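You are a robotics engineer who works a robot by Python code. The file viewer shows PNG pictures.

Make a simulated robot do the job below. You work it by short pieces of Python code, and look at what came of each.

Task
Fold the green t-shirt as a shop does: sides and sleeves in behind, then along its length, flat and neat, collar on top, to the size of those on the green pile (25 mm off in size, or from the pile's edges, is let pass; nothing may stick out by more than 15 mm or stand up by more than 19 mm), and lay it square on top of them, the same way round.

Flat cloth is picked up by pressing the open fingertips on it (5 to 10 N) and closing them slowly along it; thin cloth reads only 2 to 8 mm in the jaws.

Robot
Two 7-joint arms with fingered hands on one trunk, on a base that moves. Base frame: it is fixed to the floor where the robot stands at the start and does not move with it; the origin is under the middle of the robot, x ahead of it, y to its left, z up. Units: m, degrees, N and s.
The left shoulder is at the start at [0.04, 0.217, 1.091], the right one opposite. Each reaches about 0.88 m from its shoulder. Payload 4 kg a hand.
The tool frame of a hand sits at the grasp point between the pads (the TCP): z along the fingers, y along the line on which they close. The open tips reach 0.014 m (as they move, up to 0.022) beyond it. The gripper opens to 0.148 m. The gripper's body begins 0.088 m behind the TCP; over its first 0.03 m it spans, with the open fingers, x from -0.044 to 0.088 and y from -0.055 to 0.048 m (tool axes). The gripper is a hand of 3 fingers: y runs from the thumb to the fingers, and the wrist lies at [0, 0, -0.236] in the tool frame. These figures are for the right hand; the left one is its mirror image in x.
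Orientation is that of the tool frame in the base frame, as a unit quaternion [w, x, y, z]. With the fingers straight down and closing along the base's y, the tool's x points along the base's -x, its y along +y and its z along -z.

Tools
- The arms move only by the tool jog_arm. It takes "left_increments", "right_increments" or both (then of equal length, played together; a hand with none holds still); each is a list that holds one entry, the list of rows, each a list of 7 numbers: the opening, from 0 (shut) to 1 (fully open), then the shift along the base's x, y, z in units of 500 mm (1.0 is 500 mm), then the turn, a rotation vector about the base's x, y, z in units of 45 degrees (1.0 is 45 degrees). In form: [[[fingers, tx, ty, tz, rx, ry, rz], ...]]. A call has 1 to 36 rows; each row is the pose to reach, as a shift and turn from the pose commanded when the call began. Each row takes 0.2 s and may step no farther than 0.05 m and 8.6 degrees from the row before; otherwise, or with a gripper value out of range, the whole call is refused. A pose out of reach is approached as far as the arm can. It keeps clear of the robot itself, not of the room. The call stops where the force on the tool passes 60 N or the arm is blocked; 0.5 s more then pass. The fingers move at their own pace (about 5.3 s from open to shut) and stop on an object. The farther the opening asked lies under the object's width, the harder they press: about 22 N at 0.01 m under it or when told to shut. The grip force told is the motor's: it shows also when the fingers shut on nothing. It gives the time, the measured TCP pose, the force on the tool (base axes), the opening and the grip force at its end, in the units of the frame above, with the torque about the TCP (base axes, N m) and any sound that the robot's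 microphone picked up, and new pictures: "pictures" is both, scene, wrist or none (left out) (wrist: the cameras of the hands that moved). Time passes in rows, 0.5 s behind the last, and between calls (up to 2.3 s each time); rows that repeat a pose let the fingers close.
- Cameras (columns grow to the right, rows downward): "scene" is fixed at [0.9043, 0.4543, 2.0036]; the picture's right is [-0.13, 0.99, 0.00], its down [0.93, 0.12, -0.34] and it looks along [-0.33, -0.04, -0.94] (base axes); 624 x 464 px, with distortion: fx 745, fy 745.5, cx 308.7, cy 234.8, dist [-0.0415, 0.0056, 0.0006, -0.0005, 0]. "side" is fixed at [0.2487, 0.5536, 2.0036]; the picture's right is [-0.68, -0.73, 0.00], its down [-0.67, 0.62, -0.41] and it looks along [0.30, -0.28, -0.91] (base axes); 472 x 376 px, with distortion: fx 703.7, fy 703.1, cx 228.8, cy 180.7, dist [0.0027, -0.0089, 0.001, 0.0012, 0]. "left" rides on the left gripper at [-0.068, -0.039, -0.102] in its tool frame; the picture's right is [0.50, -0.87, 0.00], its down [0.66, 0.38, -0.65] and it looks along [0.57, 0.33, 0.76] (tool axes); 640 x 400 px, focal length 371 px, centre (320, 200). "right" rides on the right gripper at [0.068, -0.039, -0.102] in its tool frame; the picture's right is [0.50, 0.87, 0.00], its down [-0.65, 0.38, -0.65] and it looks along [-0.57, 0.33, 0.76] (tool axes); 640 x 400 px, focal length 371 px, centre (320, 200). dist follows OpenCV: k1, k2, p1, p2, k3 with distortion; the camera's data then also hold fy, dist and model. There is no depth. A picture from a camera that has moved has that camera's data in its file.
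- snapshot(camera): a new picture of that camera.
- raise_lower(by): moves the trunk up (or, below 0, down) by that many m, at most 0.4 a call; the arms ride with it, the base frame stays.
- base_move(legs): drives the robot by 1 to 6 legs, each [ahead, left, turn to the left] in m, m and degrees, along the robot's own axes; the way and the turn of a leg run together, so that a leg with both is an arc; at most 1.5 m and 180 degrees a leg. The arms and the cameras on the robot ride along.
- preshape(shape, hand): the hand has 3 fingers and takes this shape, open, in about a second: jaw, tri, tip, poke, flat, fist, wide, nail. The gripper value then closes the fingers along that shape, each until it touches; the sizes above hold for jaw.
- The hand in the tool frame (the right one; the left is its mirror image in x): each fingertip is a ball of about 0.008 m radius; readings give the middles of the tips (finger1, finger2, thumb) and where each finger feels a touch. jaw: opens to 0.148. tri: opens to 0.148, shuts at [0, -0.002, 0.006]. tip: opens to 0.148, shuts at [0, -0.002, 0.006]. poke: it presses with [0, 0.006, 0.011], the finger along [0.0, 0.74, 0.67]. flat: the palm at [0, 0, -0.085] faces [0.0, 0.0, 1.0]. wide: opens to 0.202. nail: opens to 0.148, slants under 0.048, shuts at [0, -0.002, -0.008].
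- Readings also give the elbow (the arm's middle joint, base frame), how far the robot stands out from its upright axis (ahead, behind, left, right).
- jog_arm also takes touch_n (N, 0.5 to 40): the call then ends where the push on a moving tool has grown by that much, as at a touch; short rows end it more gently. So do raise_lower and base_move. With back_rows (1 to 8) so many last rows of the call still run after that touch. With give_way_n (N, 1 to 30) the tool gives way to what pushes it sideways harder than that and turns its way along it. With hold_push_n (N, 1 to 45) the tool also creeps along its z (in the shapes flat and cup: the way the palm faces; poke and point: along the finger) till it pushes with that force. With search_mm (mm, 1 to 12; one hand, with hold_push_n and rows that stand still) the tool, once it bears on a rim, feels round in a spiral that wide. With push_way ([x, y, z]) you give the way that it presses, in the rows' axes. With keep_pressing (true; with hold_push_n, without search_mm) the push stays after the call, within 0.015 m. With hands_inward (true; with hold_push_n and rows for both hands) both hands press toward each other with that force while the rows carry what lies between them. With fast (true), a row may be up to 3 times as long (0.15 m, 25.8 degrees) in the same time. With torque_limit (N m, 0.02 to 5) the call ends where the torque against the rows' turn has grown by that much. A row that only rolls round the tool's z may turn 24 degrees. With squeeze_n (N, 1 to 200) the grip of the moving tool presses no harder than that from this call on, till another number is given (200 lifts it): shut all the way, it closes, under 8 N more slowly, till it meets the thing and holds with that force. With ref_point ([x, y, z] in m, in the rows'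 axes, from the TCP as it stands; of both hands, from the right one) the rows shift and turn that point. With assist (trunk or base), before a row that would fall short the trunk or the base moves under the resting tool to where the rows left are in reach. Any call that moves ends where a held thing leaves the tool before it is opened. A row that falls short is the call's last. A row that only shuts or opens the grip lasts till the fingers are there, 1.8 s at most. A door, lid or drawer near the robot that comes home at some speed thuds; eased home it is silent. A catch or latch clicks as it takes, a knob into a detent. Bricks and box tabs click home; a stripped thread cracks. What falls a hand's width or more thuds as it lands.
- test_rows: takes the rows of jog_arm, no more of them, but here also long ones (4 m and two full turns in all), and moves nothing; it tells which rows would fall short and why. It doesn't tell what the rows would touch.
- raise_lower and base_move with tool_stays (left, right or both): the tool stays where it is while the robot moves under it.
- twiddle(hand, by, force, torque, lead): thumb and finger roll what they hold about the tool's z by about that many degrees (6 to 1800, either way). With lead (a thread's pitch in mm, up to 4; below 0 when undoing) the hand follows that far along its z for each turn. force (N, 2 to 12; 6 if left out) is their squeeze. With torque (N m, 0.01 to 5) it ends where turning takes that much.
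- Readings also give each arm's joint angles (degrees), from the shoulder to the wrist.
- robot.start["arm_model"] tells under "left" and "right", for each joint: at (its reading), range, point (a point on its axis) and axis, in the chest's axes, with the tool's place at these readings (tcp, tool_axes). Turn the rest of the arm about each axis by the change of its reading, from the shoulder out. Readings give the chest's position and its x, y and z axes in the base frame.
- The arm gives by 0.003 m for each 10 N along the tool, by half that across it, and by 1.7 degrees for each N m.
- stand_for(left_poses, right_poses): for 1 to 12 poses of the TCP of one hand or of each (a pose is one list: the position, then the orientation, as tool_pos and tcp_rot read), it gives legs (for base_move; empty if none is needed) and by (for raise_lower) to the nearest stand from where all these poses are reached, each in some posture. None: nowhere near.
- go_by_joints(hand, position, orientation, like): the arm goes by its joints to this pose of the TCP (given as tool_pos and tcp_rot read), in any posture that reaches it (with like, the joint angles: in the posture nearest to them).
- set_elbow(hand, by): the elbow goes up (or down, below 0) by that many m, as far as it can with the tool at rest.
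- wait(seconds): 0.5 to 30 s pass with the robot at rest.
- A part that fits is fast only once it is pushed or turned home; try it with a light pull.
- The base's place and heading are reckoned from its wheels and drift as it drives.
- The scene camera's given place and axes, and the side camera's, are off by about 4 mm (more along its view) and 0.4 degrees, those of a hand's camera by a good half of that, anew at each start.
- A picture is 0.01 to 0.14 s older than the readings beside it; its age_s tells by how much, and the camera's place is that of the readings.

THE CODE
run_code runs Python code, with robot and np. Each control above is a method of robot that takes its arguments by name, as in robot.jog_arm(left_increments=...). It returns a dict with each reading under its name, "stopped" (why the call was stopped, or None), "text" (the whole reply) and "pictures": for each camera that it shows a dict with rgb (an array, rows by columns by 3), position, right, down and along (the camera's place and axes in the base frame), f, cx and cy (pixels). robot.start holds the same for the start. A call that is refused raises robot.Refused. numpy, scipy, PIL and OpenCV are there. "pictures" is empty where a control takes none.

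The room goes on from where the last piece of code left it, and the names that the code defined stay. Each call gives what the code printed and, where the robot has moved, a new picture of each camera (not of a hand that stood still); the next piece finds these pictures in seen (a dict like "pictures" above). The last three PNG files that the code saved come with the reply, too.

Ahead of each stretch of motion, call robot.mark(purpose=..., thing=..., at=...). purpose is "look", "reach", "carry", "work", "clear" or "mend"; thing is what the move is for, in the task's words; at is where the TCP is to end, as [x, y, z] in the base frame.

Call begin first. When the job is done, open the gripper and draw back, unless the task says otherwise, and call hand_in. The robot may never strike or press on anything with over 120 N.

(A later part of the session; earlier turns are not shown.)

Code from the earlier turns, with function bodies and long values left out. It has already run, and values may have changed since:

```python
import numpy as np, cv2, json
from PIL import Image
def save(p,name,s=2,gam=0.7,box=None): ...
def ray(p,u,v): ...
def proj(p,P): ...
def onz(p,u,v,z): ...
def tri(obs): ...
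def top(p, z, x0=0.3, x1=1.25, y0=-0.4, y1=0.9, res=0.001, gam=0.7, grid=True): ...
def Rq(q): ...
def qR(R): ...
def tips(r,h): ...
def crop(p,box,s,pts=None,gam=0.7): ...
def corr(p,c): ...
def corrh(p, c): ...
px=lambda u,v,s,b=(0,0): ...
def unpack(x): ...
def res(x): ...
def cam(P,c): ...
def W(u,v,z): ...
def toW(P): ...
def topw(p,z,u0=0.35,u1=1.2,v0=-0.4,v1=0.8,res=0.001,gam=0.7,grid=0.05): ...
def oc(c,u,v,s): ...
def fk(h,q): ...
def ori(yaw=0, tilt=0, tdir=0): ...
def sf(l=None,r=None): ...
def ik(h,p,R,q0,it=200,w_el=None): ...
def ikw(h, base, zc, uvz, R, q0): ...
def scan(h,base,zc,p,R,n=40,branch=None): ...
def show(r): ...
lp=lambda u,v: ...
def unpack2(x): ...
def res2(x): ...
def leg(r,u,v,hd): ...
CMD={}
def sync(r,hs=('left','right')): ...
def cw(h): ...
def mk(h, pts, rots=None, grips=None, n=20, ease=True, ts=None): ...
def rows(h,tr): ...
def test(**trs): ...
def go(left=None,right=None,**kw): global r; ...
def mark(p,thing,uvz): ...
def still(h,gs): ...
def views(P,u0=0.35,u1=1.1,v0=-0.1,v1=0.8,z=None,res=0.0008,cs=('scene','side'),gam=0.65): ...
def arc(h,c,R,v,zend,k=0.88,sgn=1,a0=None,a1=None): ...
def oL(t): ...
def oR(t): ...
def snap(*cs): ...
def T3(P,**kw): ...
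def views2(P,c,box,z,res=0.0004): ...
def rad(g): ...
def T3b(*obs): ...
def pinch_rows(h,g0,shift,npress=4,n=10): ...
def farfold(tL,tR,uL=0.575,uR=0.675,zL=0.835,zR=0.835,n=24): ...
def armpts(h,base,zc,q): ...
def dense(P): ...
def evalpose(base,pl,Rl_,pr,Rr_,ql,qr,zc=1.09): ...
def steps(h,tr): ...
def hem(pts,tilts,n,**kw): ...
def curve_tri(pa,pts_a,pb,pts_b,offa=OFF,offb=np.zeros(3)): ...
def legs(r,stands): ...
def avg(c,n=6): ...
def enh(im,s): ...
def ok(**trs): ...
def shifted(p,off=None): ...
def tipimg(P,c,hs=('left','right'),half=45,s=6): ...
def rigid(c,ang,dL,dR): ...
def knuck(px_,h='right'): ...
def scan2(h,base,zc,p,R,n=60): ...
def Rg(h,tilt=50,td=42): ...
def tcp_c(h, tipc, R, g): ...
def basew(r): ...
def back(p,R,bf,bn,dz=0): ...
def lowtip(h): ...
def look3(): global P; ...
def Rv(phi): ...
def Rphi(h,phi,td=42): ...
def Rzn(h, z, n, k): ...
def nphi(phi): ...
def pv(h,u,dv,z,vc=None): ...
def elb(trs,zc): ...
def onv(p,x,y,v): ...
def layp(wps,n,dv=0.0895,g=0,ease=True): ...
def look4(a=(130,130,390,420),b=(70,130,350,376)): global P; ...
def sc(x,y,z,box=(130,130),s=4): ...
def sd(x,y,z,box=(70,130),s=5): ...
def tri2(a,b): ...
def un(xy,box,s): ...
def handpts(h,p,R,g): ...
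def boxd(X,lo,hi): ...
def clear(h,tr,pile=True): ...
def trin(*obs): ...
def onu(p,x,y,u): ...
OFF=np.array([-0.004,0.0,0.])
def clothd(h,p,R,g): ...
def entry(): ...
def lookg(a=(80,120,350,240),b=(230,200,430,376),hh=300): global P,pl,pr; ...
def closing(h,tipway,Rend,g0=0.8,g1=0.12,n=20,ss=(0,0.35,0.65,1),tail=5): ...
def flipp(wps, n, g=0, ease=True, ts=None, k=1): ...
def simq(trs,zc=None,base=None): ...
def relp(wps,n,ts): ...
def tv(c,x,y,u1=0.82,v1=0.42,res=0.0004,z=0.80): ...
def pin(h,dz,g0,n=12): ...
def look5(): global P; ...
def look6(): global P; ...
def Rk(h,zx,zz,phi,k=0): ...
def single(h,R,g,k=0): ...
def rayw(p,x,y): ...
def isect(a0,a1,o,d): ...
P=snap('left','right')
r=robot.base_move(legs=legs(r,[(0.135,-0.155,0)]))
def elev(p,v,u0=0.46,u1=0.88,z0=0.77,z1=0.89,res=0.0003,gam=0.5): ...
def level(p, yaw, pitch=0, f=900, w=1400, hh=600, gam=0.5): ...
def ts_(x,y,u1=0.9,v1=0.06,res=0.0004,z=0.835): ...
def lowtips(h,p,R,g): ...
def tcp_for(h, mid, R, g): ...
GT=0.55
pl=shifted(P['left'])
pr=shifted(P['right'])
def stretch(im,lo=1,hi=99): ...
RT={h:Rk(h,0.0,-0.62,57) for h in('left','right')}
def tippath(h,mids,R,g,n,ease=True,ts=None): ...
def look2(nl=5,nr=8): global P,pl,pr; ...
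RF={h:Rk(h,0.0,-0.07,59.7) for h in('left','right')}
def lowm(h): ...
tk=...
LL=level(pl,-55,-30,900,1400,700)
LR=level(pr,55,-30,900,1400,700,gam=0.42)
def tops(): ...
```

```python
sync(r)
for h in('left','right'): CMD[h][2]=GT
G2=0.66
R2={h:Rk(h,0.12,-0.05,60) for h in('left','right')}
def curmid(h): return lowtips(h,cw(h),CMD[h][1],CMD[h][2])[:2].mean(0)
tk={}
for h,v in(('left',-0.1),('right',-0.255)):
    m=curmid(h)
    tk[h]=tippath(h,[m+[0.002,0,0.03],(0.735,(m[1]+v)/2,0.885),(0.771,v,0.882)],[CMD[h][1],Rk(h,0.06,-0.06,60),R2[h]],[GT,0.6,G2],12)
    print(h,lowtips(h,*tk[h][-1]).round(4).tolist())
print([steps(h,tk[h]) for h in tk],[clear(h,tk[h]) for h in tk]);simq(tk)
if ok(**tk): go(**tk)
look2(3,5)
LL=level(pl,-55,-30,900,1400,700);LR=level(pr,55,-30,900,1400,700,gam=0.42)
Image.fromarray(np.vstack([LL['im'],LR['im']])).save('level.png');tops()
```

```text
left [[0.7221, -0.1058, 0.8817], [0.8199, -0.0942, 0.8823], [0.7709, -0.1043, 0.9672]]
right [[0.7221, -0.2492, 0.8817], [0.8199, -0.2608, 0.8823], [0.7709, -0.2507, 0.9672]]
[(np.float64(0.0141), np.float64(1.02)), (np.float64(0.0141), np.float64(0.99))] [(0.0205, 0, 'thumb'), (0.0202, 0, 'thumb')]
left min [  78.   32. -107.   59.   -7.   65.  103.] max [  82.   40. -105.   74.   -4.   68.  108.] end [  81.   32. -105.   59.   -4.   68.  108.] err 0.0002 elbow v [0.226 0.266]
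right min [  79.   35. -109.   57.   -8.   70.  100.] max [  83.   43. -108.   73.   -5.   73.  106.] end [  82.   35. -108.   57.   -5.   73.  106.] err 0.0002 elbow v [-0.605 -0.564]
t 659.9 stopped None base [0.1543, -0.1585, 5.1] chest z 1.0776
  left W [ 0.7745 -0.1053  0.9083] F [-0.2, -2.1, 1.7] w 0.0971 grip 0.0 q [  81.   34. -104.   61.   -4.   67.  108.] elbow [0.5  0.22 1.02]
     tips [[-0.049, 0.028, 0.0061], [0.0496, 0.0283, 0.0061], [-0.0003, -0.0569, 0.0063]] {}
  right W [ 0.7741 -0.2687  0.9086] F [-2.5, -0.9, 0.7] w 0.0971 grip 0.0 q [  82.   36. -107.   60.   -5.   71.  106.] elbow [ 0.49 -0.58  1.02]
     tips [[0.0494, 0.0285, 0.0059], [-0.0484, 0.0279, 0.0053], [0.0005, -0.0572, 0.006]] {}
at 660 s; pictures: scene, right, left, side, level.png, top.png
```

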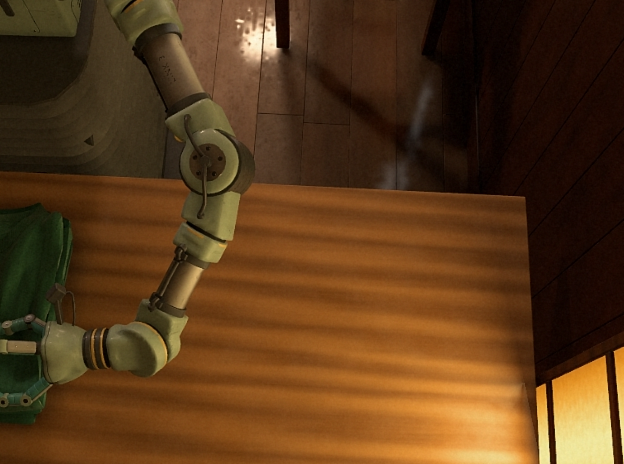

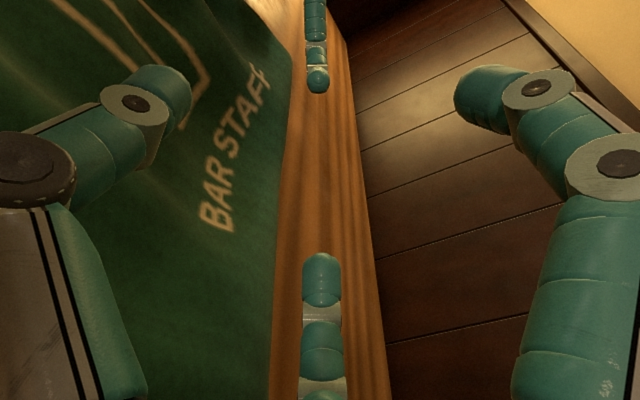

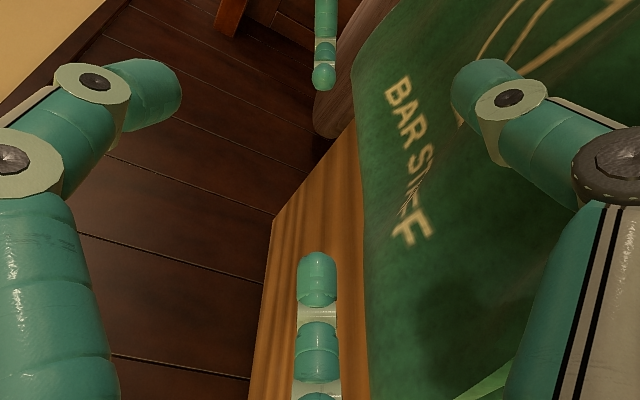

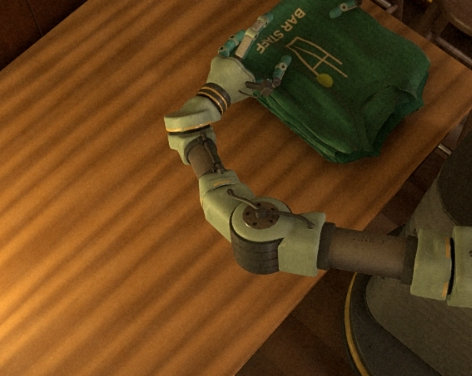

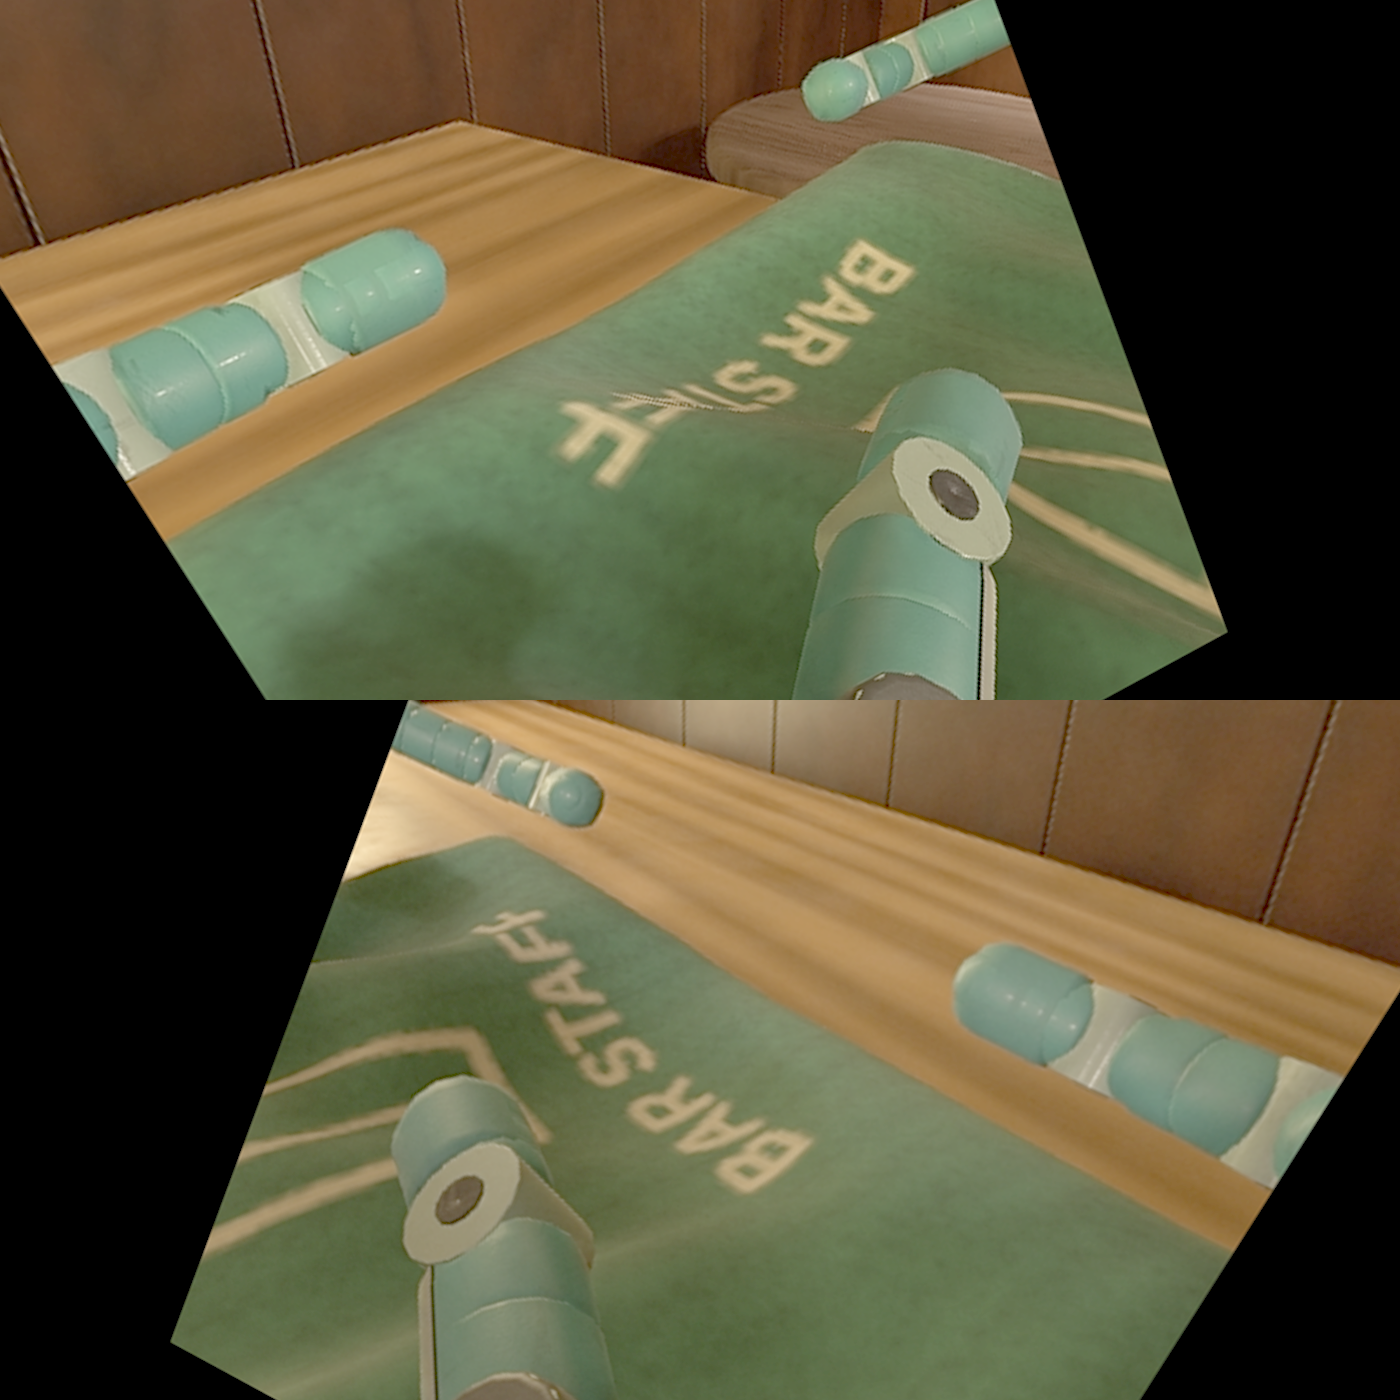

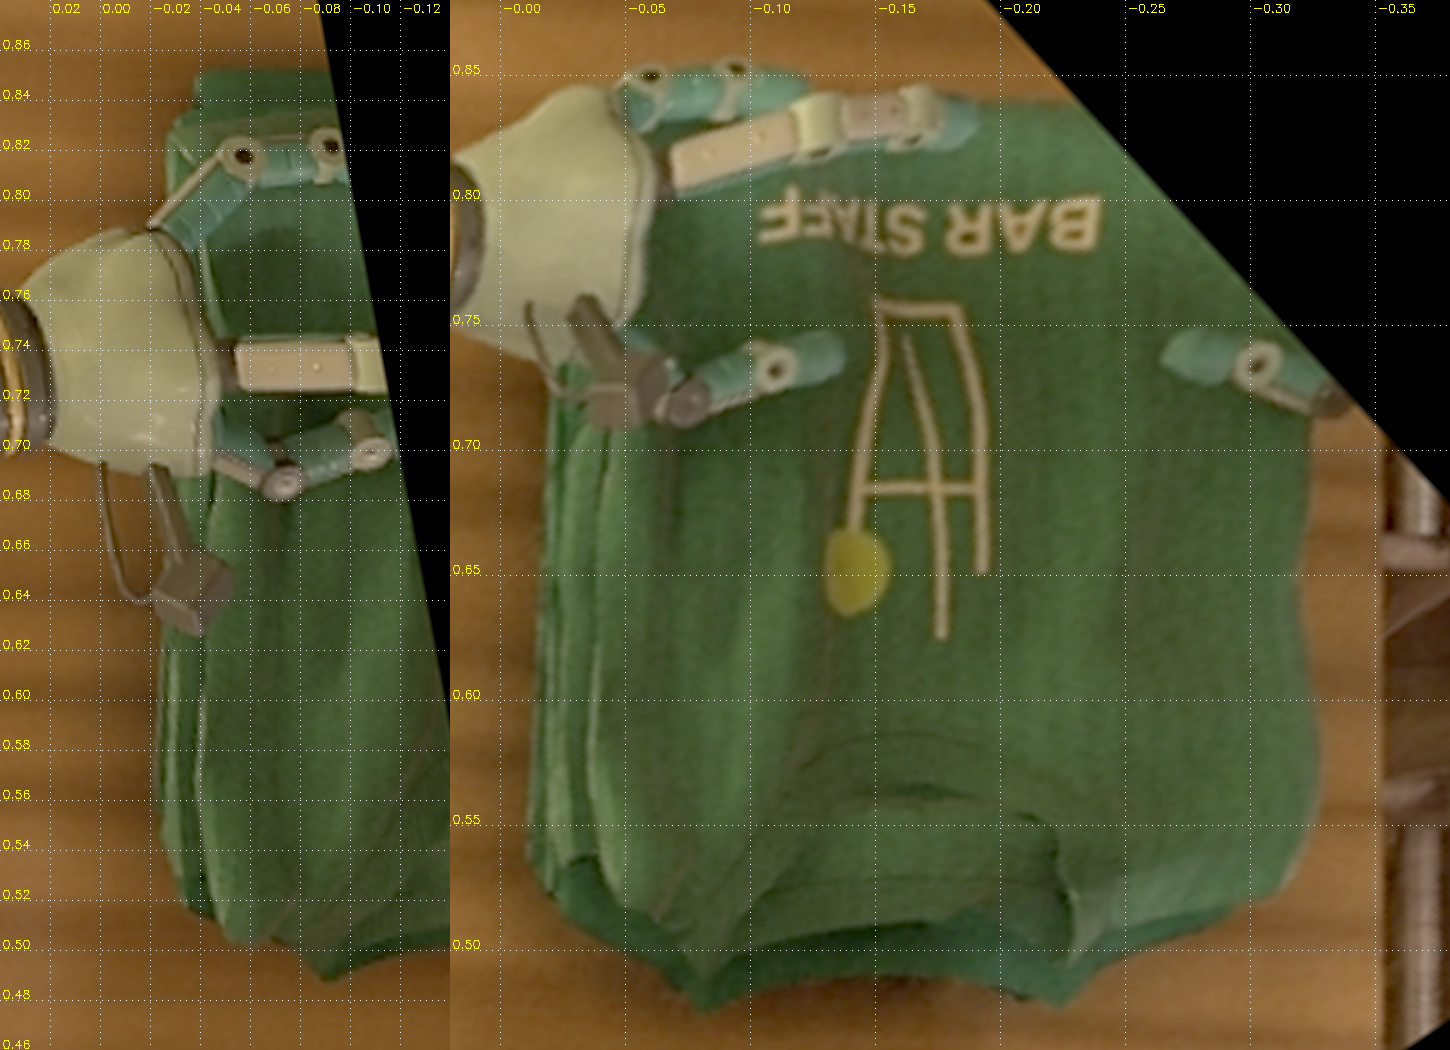

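```python
tk={h:tippath(h,[(0.768,v,0.85),(0.768,v,0.832)],R2[h],G2,12,ease=False,ts=[0,0.5,1]) for h,v in(('left',-0.098),('right',-0.257))}
if ok(**tk): go(**tk,touch_n=14)
for h in tk: print(h,lowm(h))
look2(3,5)
LL=level(pl,-55,-30,900,1400,700);LR=level(pr,55,-30,900,1400,700,gam=0.42)
Image.fromarray(np.vstack([LL['im'],LR['im']])).save('level.png');tops()
```

```text
t 663.3 stopped stopped in row 12 (left hand): the force on the tool changed by as much as was asked; the commanded pose now lies on the row's line, as far along as the tool got base [0.1543, -0.1585, 5.1] chest z 1.0775
  left W [ 0.7726 -0.1042  0.8699] F [-0.4, -3.4, 8.5] w 0.0975 grip 0.1 q [  76.   32. -104.   56.   -6.   70.  104.] elbow [0.5  0.21 1.  ]
     tips [[-0.049, 0.028, 0.0061], [0.0496, 0.0283, 0.0061], [0.0003, -0.0576, 0.006]] {}
  right W [ 0.7723 -0.2706  0.8688] F [-2.5, -0.1, 7.0] w 0.0971 grip 0.0 q [  77.   34. -106.   55.   -6.   74.  102.] elbow [ 0.49 -0.57  1.  ]
     tips [[0.0494, 0.0285, 0.0059], [-0.0484, 0.0279, 0.0053], [0.0005, -0.0572, 0.006]] {}
left [[0.7194, -0.1052, 0.8404], [0.8177, -0.0935, 0.8411]]
right [[0.719, -0.2506, 0.8402], [0.8164, -0.2631, 0.8408]]
at 663 s; pictures: scene, right, left, side, level.png, top.png
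```

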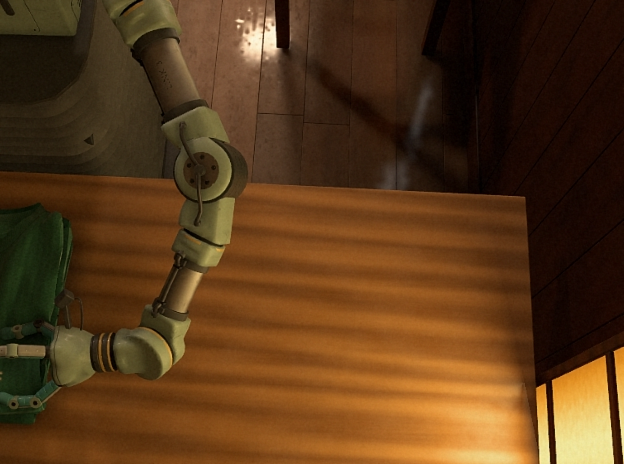

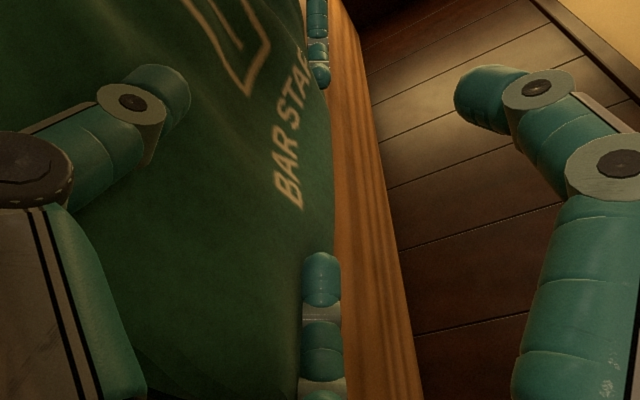

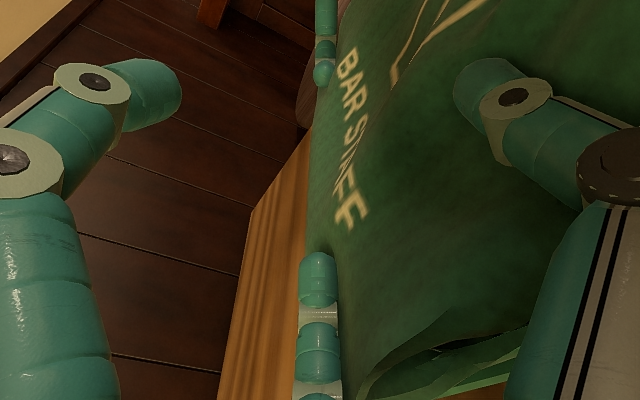

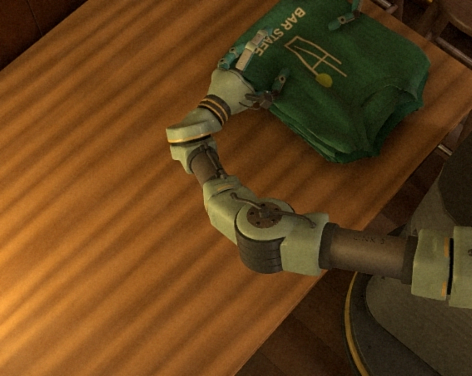

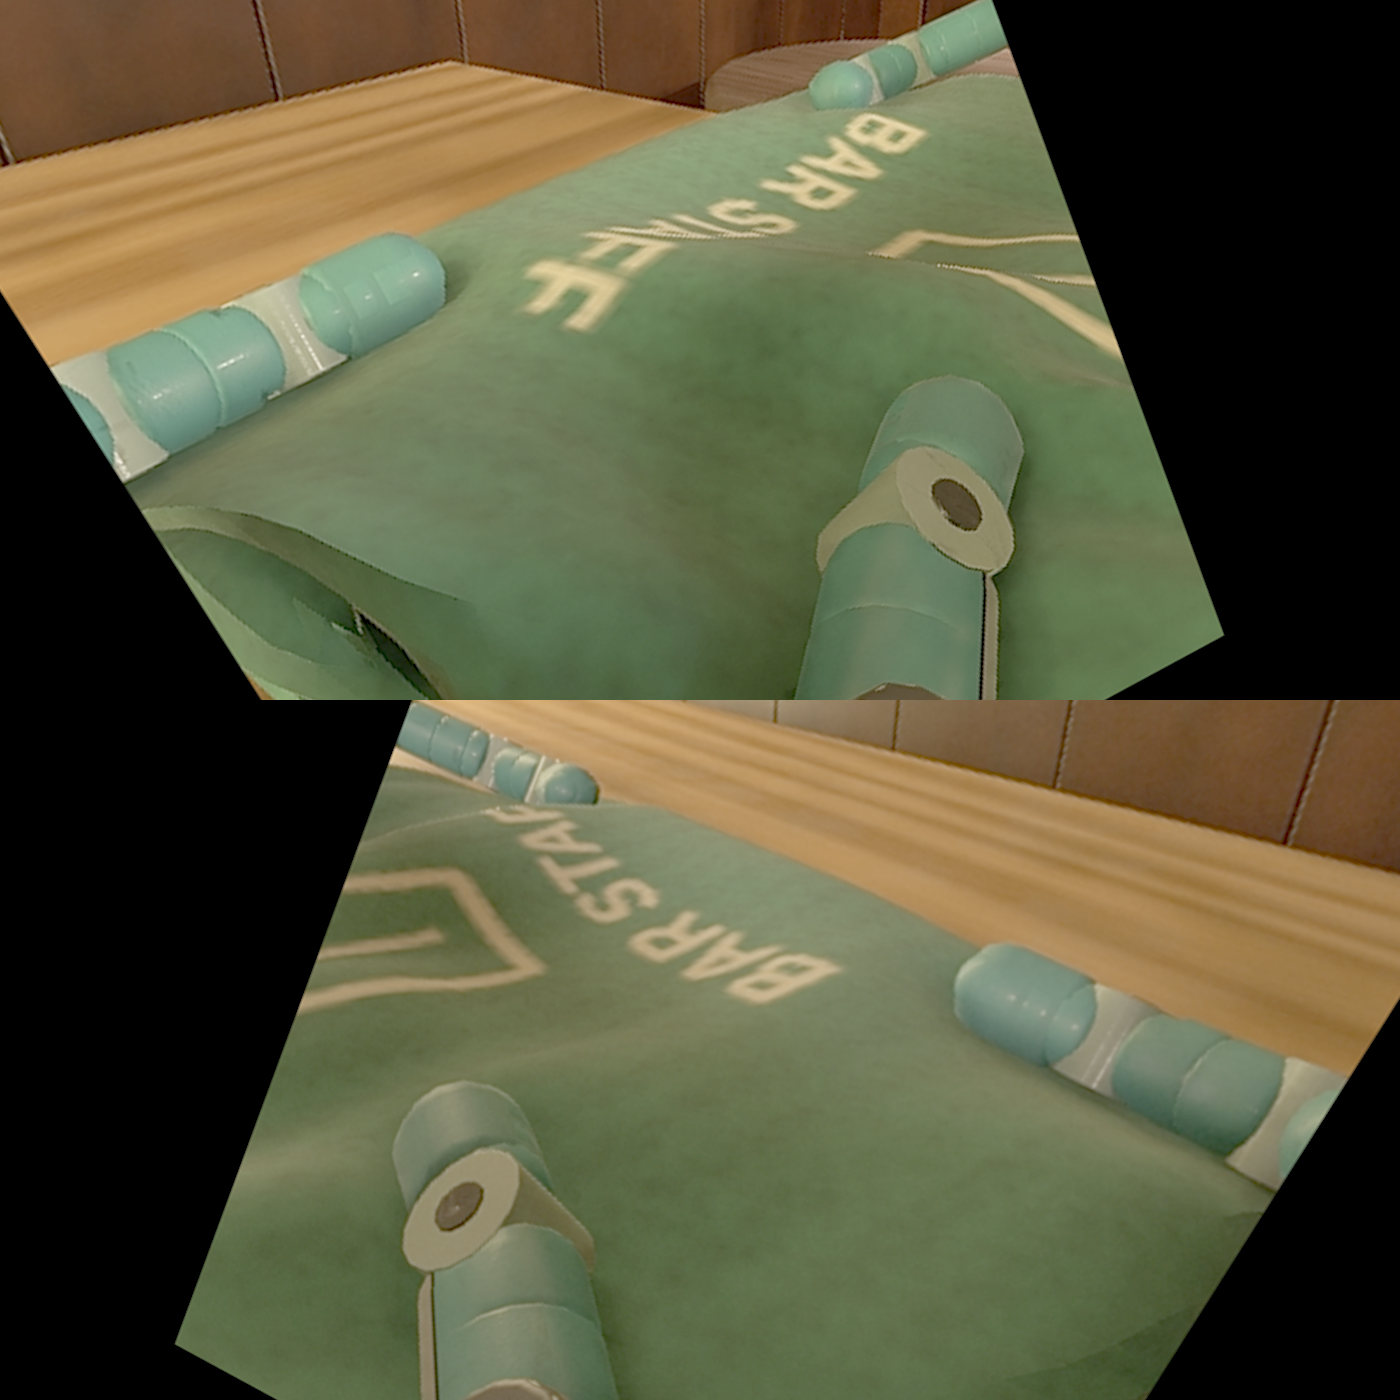

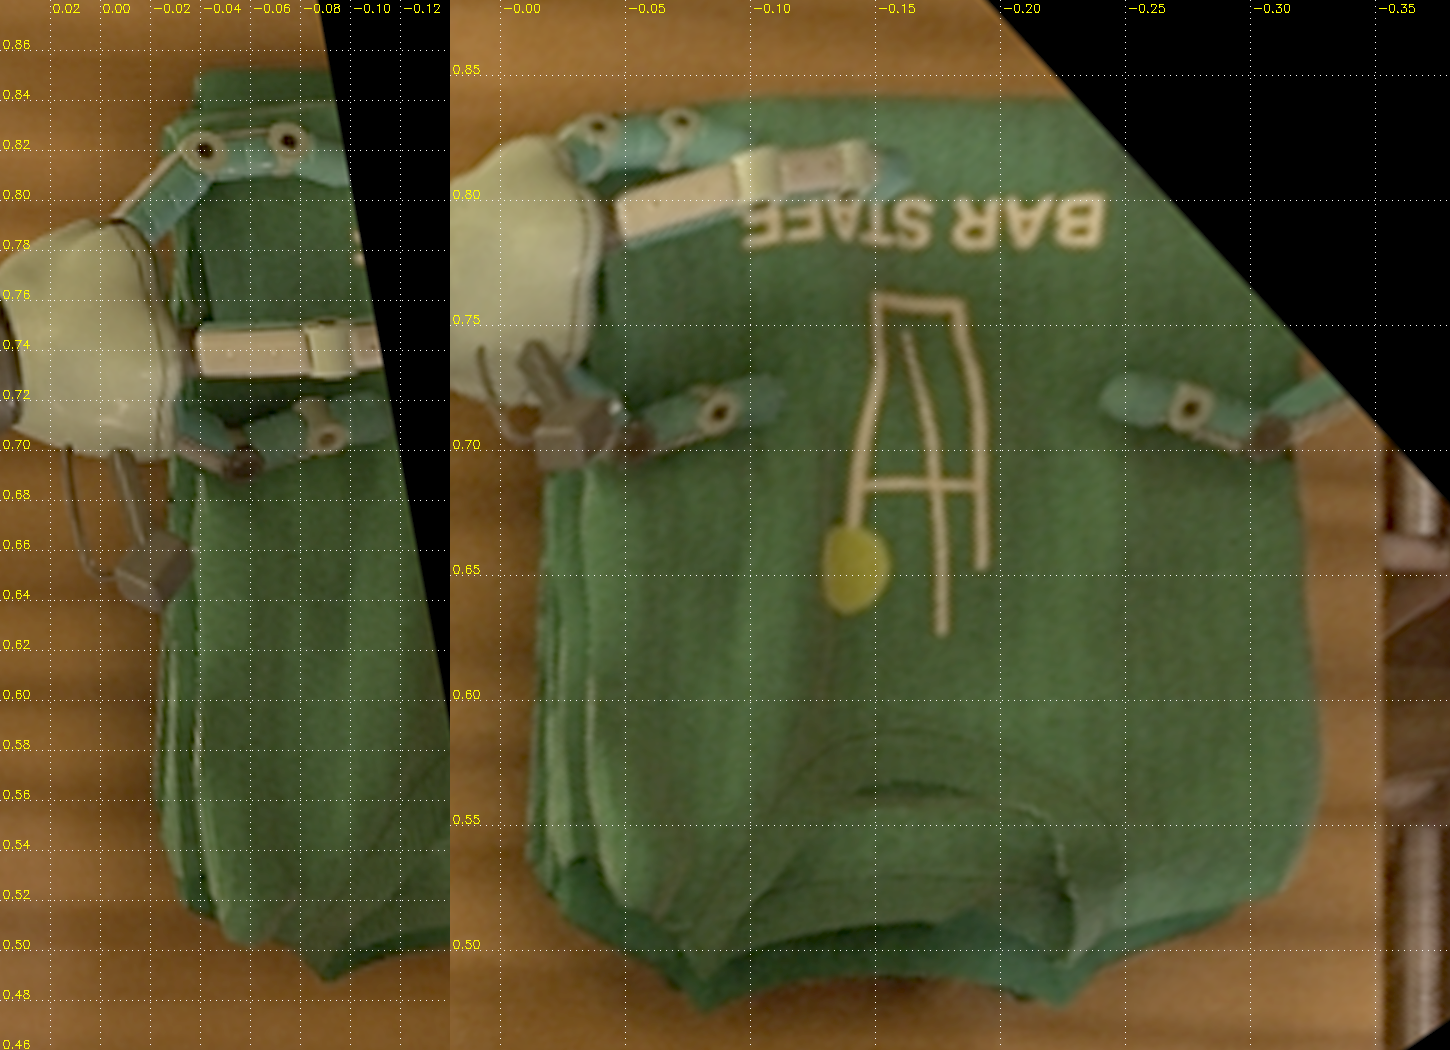

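```python
sync(r)
for h in('left','right'): CMD[h][2]=G2
G3=0.42
R3={h:Rk(h,0.0,-0.12,60) for h in('left','right')}
tk={}
for h,v in(('left',-0.09),('right',-0.265)):
    m=curmid(h)
    tk[h]=tippath(h,[m+[-0.002,0,0.032],(0.69,(m[1]+v)/2,0.888),(0.58,v,0.882)],[CMD[h][1],Rk(h,0.07,-0.08,60),R3[h]],[G2,0.56,G3],16)
    print(h,lowtips(h,*tk[h][-1]).round(4).tolist())
print([steps(h,tk[h]) for h in tk],[clear(h,tk[h]) for h in tk]);simq(tk)
if ok(**tk): go(**tk)
look2(4,6)
LL=level(pl,-45,-25,900,1400,700);LR=level(pr,45,-25,900,1400,700,gam=0.42)
Image.fromarray(np.vstack([LL['im'],LR['im']])).save('level.png');tops();print(toW(pl['position']),toW(pr['position']))
```

```text
left [[0.6138, -0.09, 0.8819], [0.5462, -0.09, 0.8821], [0.5802, -0.097, 0.9402]]
right [[0.6138, -0.265, 0.8819], [0.5462, -0.265, 0.8821], [0.5802, -0.258, 0.9402]]
[(np.float64(0.0226), np.float64(0.81)), (np.float64(0.0225), np.float64(0.78))] [(0.0239, 0, 'thumb'), (0.0229, 0, 'thumb')]
left min [  77.   31. -109.   55.   -6.   44.  105.] max [  83.   55. -104.  106.   -3.   71.  111.] end [  83.   55. -109.  106.   -4.   44.  111.] err 0.0002 elbow v [0.219 0.337]
right min [  77.   34. -112.   54.   -6.   49.  103.] max [  85.   58. -106.  105.   -4.   75.  109.] end [  85.   58. -112.  105.   -6.   49.  109.] err 0.0001 elbow v [-0.675 -0.557]
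t 667.0 stopped None base [0.1543, -0.1585, 5.1] chest z 1.0776
  left W [ 0.5834 -0.095   0.8987] F [0.2, -2.8, 1.6] w 0.062 grip 0.0 q [  82.   56. -108.  108.   -5.   43.  111.] elbow [0.41 0.33 1.04]
     tips [[-0.0343, 0.0198, 0.0057], [0.0337, 0.02, 0.006], [-0.0003, -0.0402, 0.0061]] {}
  right W [ 0.5832 -0.2785  0.8988] F [-1.5, -0.9, 1.0] w 0.0628 grip 0.1 q [  83.   59. -110.  106.   -6.   49.  109.] elbow [ 0.4  -0.69  1.04]
     tips [[0.0333, 0.0194, 0.0062], [-0.0334, 0.0199, 0.0057], [0.0004, -0.0382, 0.0065]] {}
[0.5103 0.012  0.9511] [ 0.5109 -0.3651  0.9497]
at 667 s; pictures: scene, right, left, side, level.png, top.png
```

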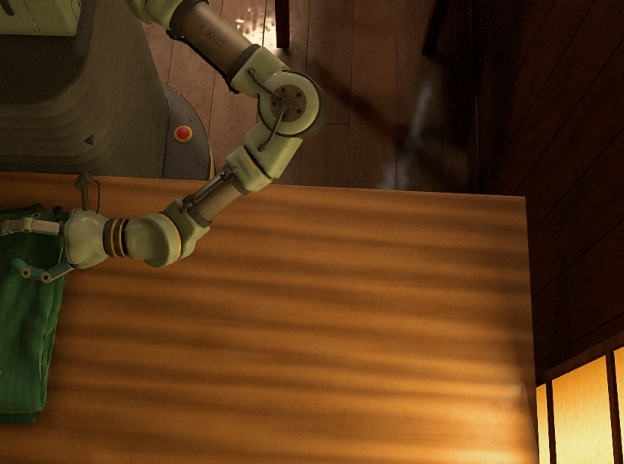

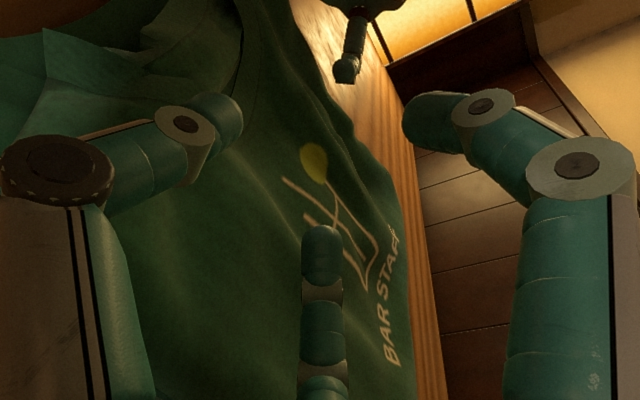

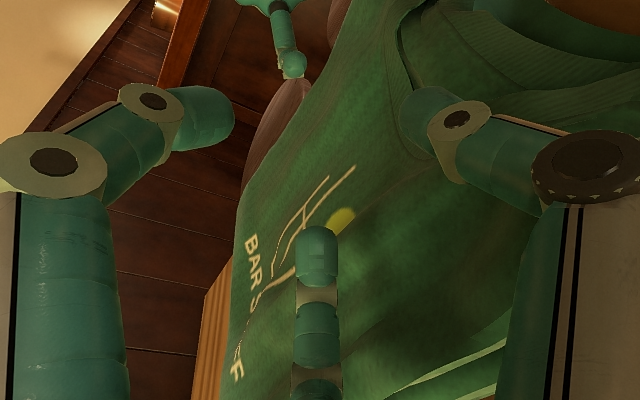

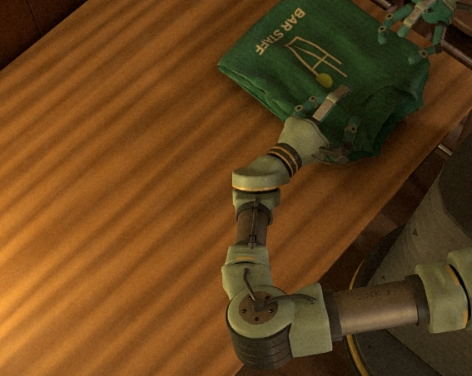

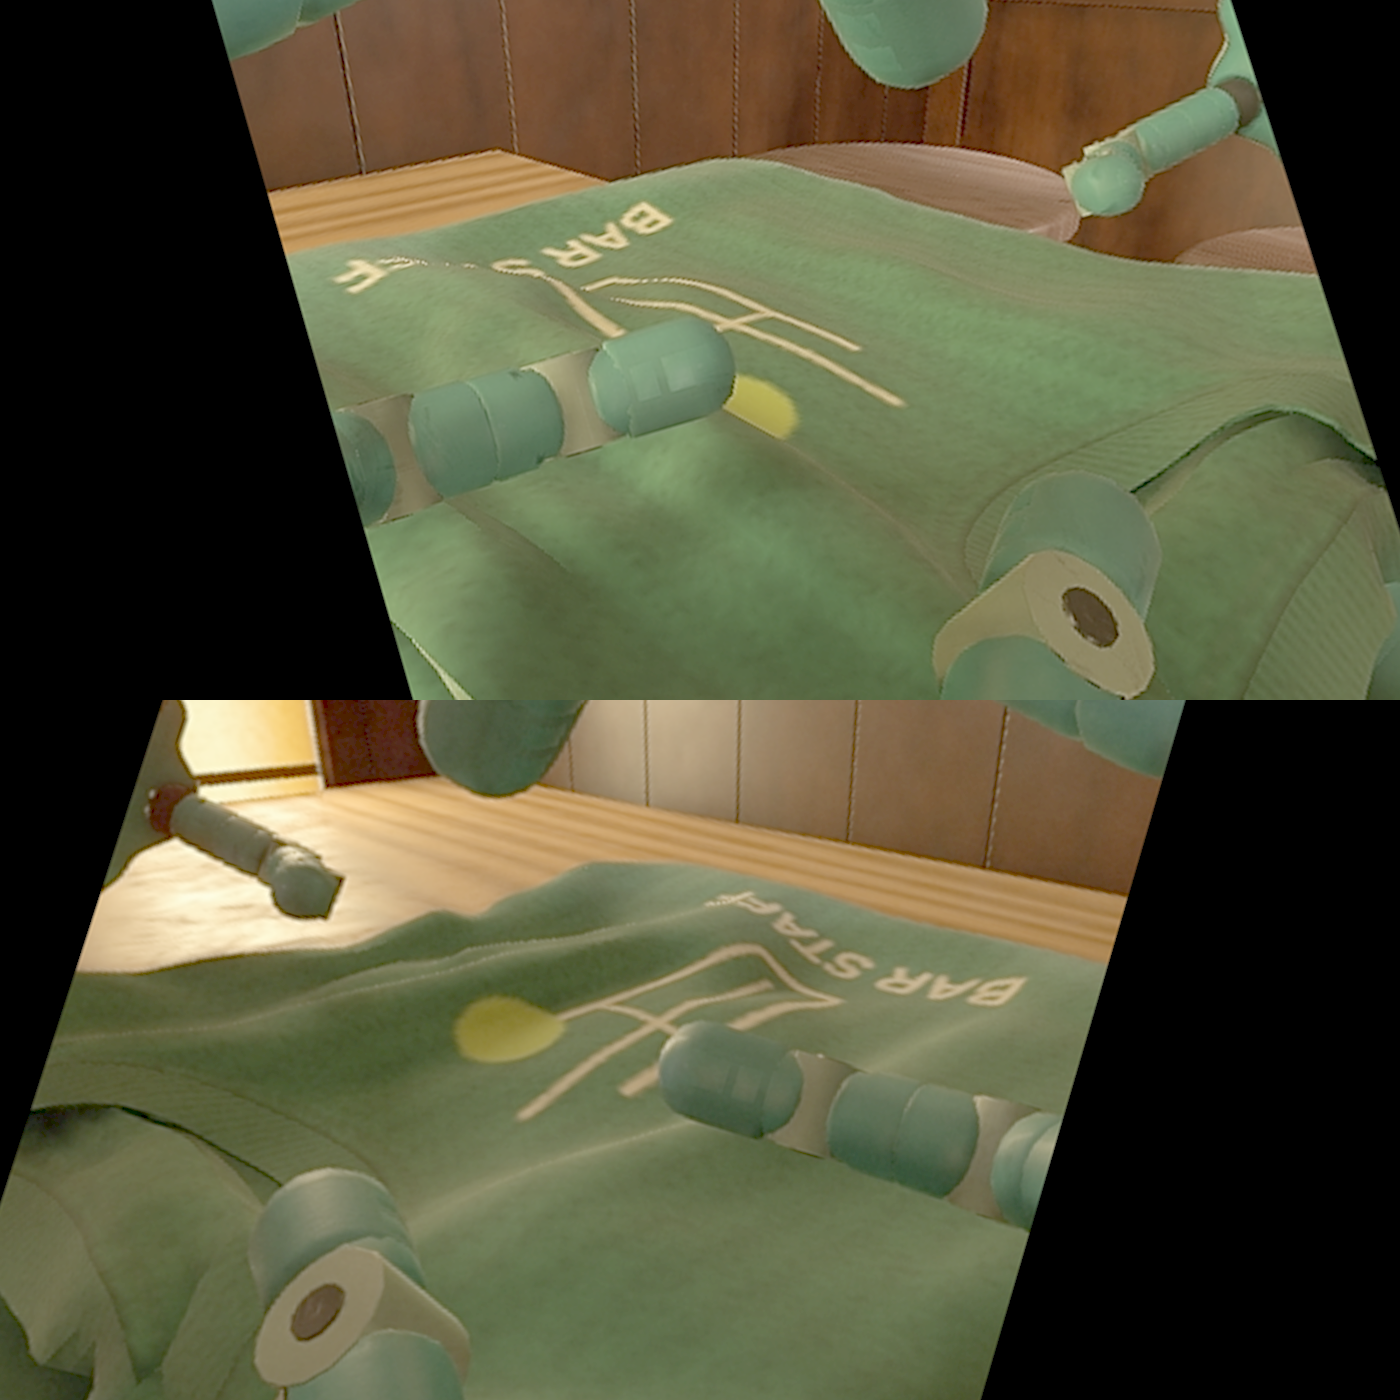

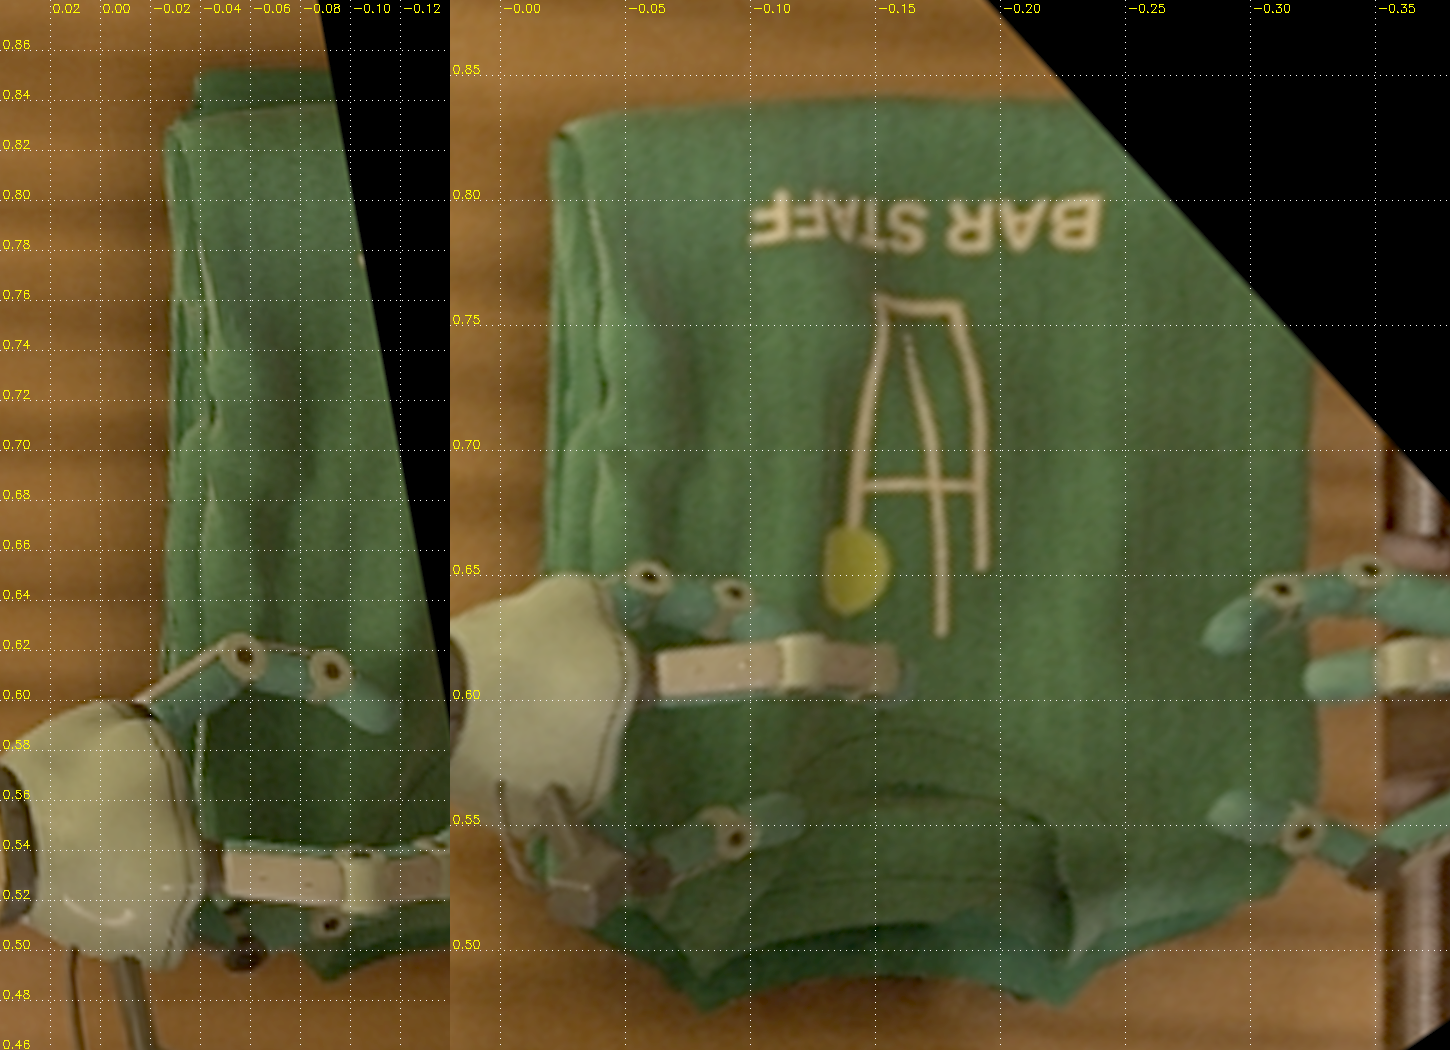

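```python
tk={h:tippath(h,[(0.579,v0,0.855),(0.579,v1,0.832)],R3[h],G3,12,ease=False,ts=[0,0.45,1]) for h,v0,v1 in(('left',-0.089,-0.091),('right',-0.266,-0.262))}
if ok(**tk): go(**tk,touch_n=14)
for h in tk: print(h,lowm(h))
look2(3,5)
LL=level(pl,-55,-25,900,1400,700);LR=level(pr,55,-25,900,1400,700,gam=0.42)
Image.fromarray(np.vstack([LL['im'],LR['im']])).save('level.png');tops()
```

```text
t 670.2 stopped stopped in row 12 (right hand): the force on the tool changed by as much as was asked; the commanded pose now lies on the row's line, as far along as the tool got base [0.1543, -0.1586, 5.1] chest z 1.0775
  left W [ 0.5826 -0.0945  0.8594] F [0.1, -2.2, 9.0] w 0.0616 grip 0.1 q [  76.   54. -107.  104.   -6.   44.  106.] elbow [0.41 0.32 1.01]
     tips [[-0.0343, 0.0198, 0.0057], [0.0327, 0.0187, 0.006], [0.0006, -0.0392, 0.0052]] {}
  right W [ 0.5826 -0.2774  0.8591] F [-3.8, -1.6, 8.1] w 0.0612 grip 0.1 q [  78.   57. -109.  103.   -7.   50.  104.] elbow [ 0.4  -0.68  1.02]
     tips [[0.0333, 0.0194, 0.0062], [-0.032, 0.0193, 0.0065], [0.0004, -0.0382, 0.0065]] {}
left [[0.5446, -0.0879, 0.8385], [0.6108, -0.0884, 0.8401]]
right [[0.5451, -0.2636, 0.8394], [0.6111, -0.2637, 0.8407]]
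at 671 s; pictures: scene, right, left, side, level.png, top.png
```

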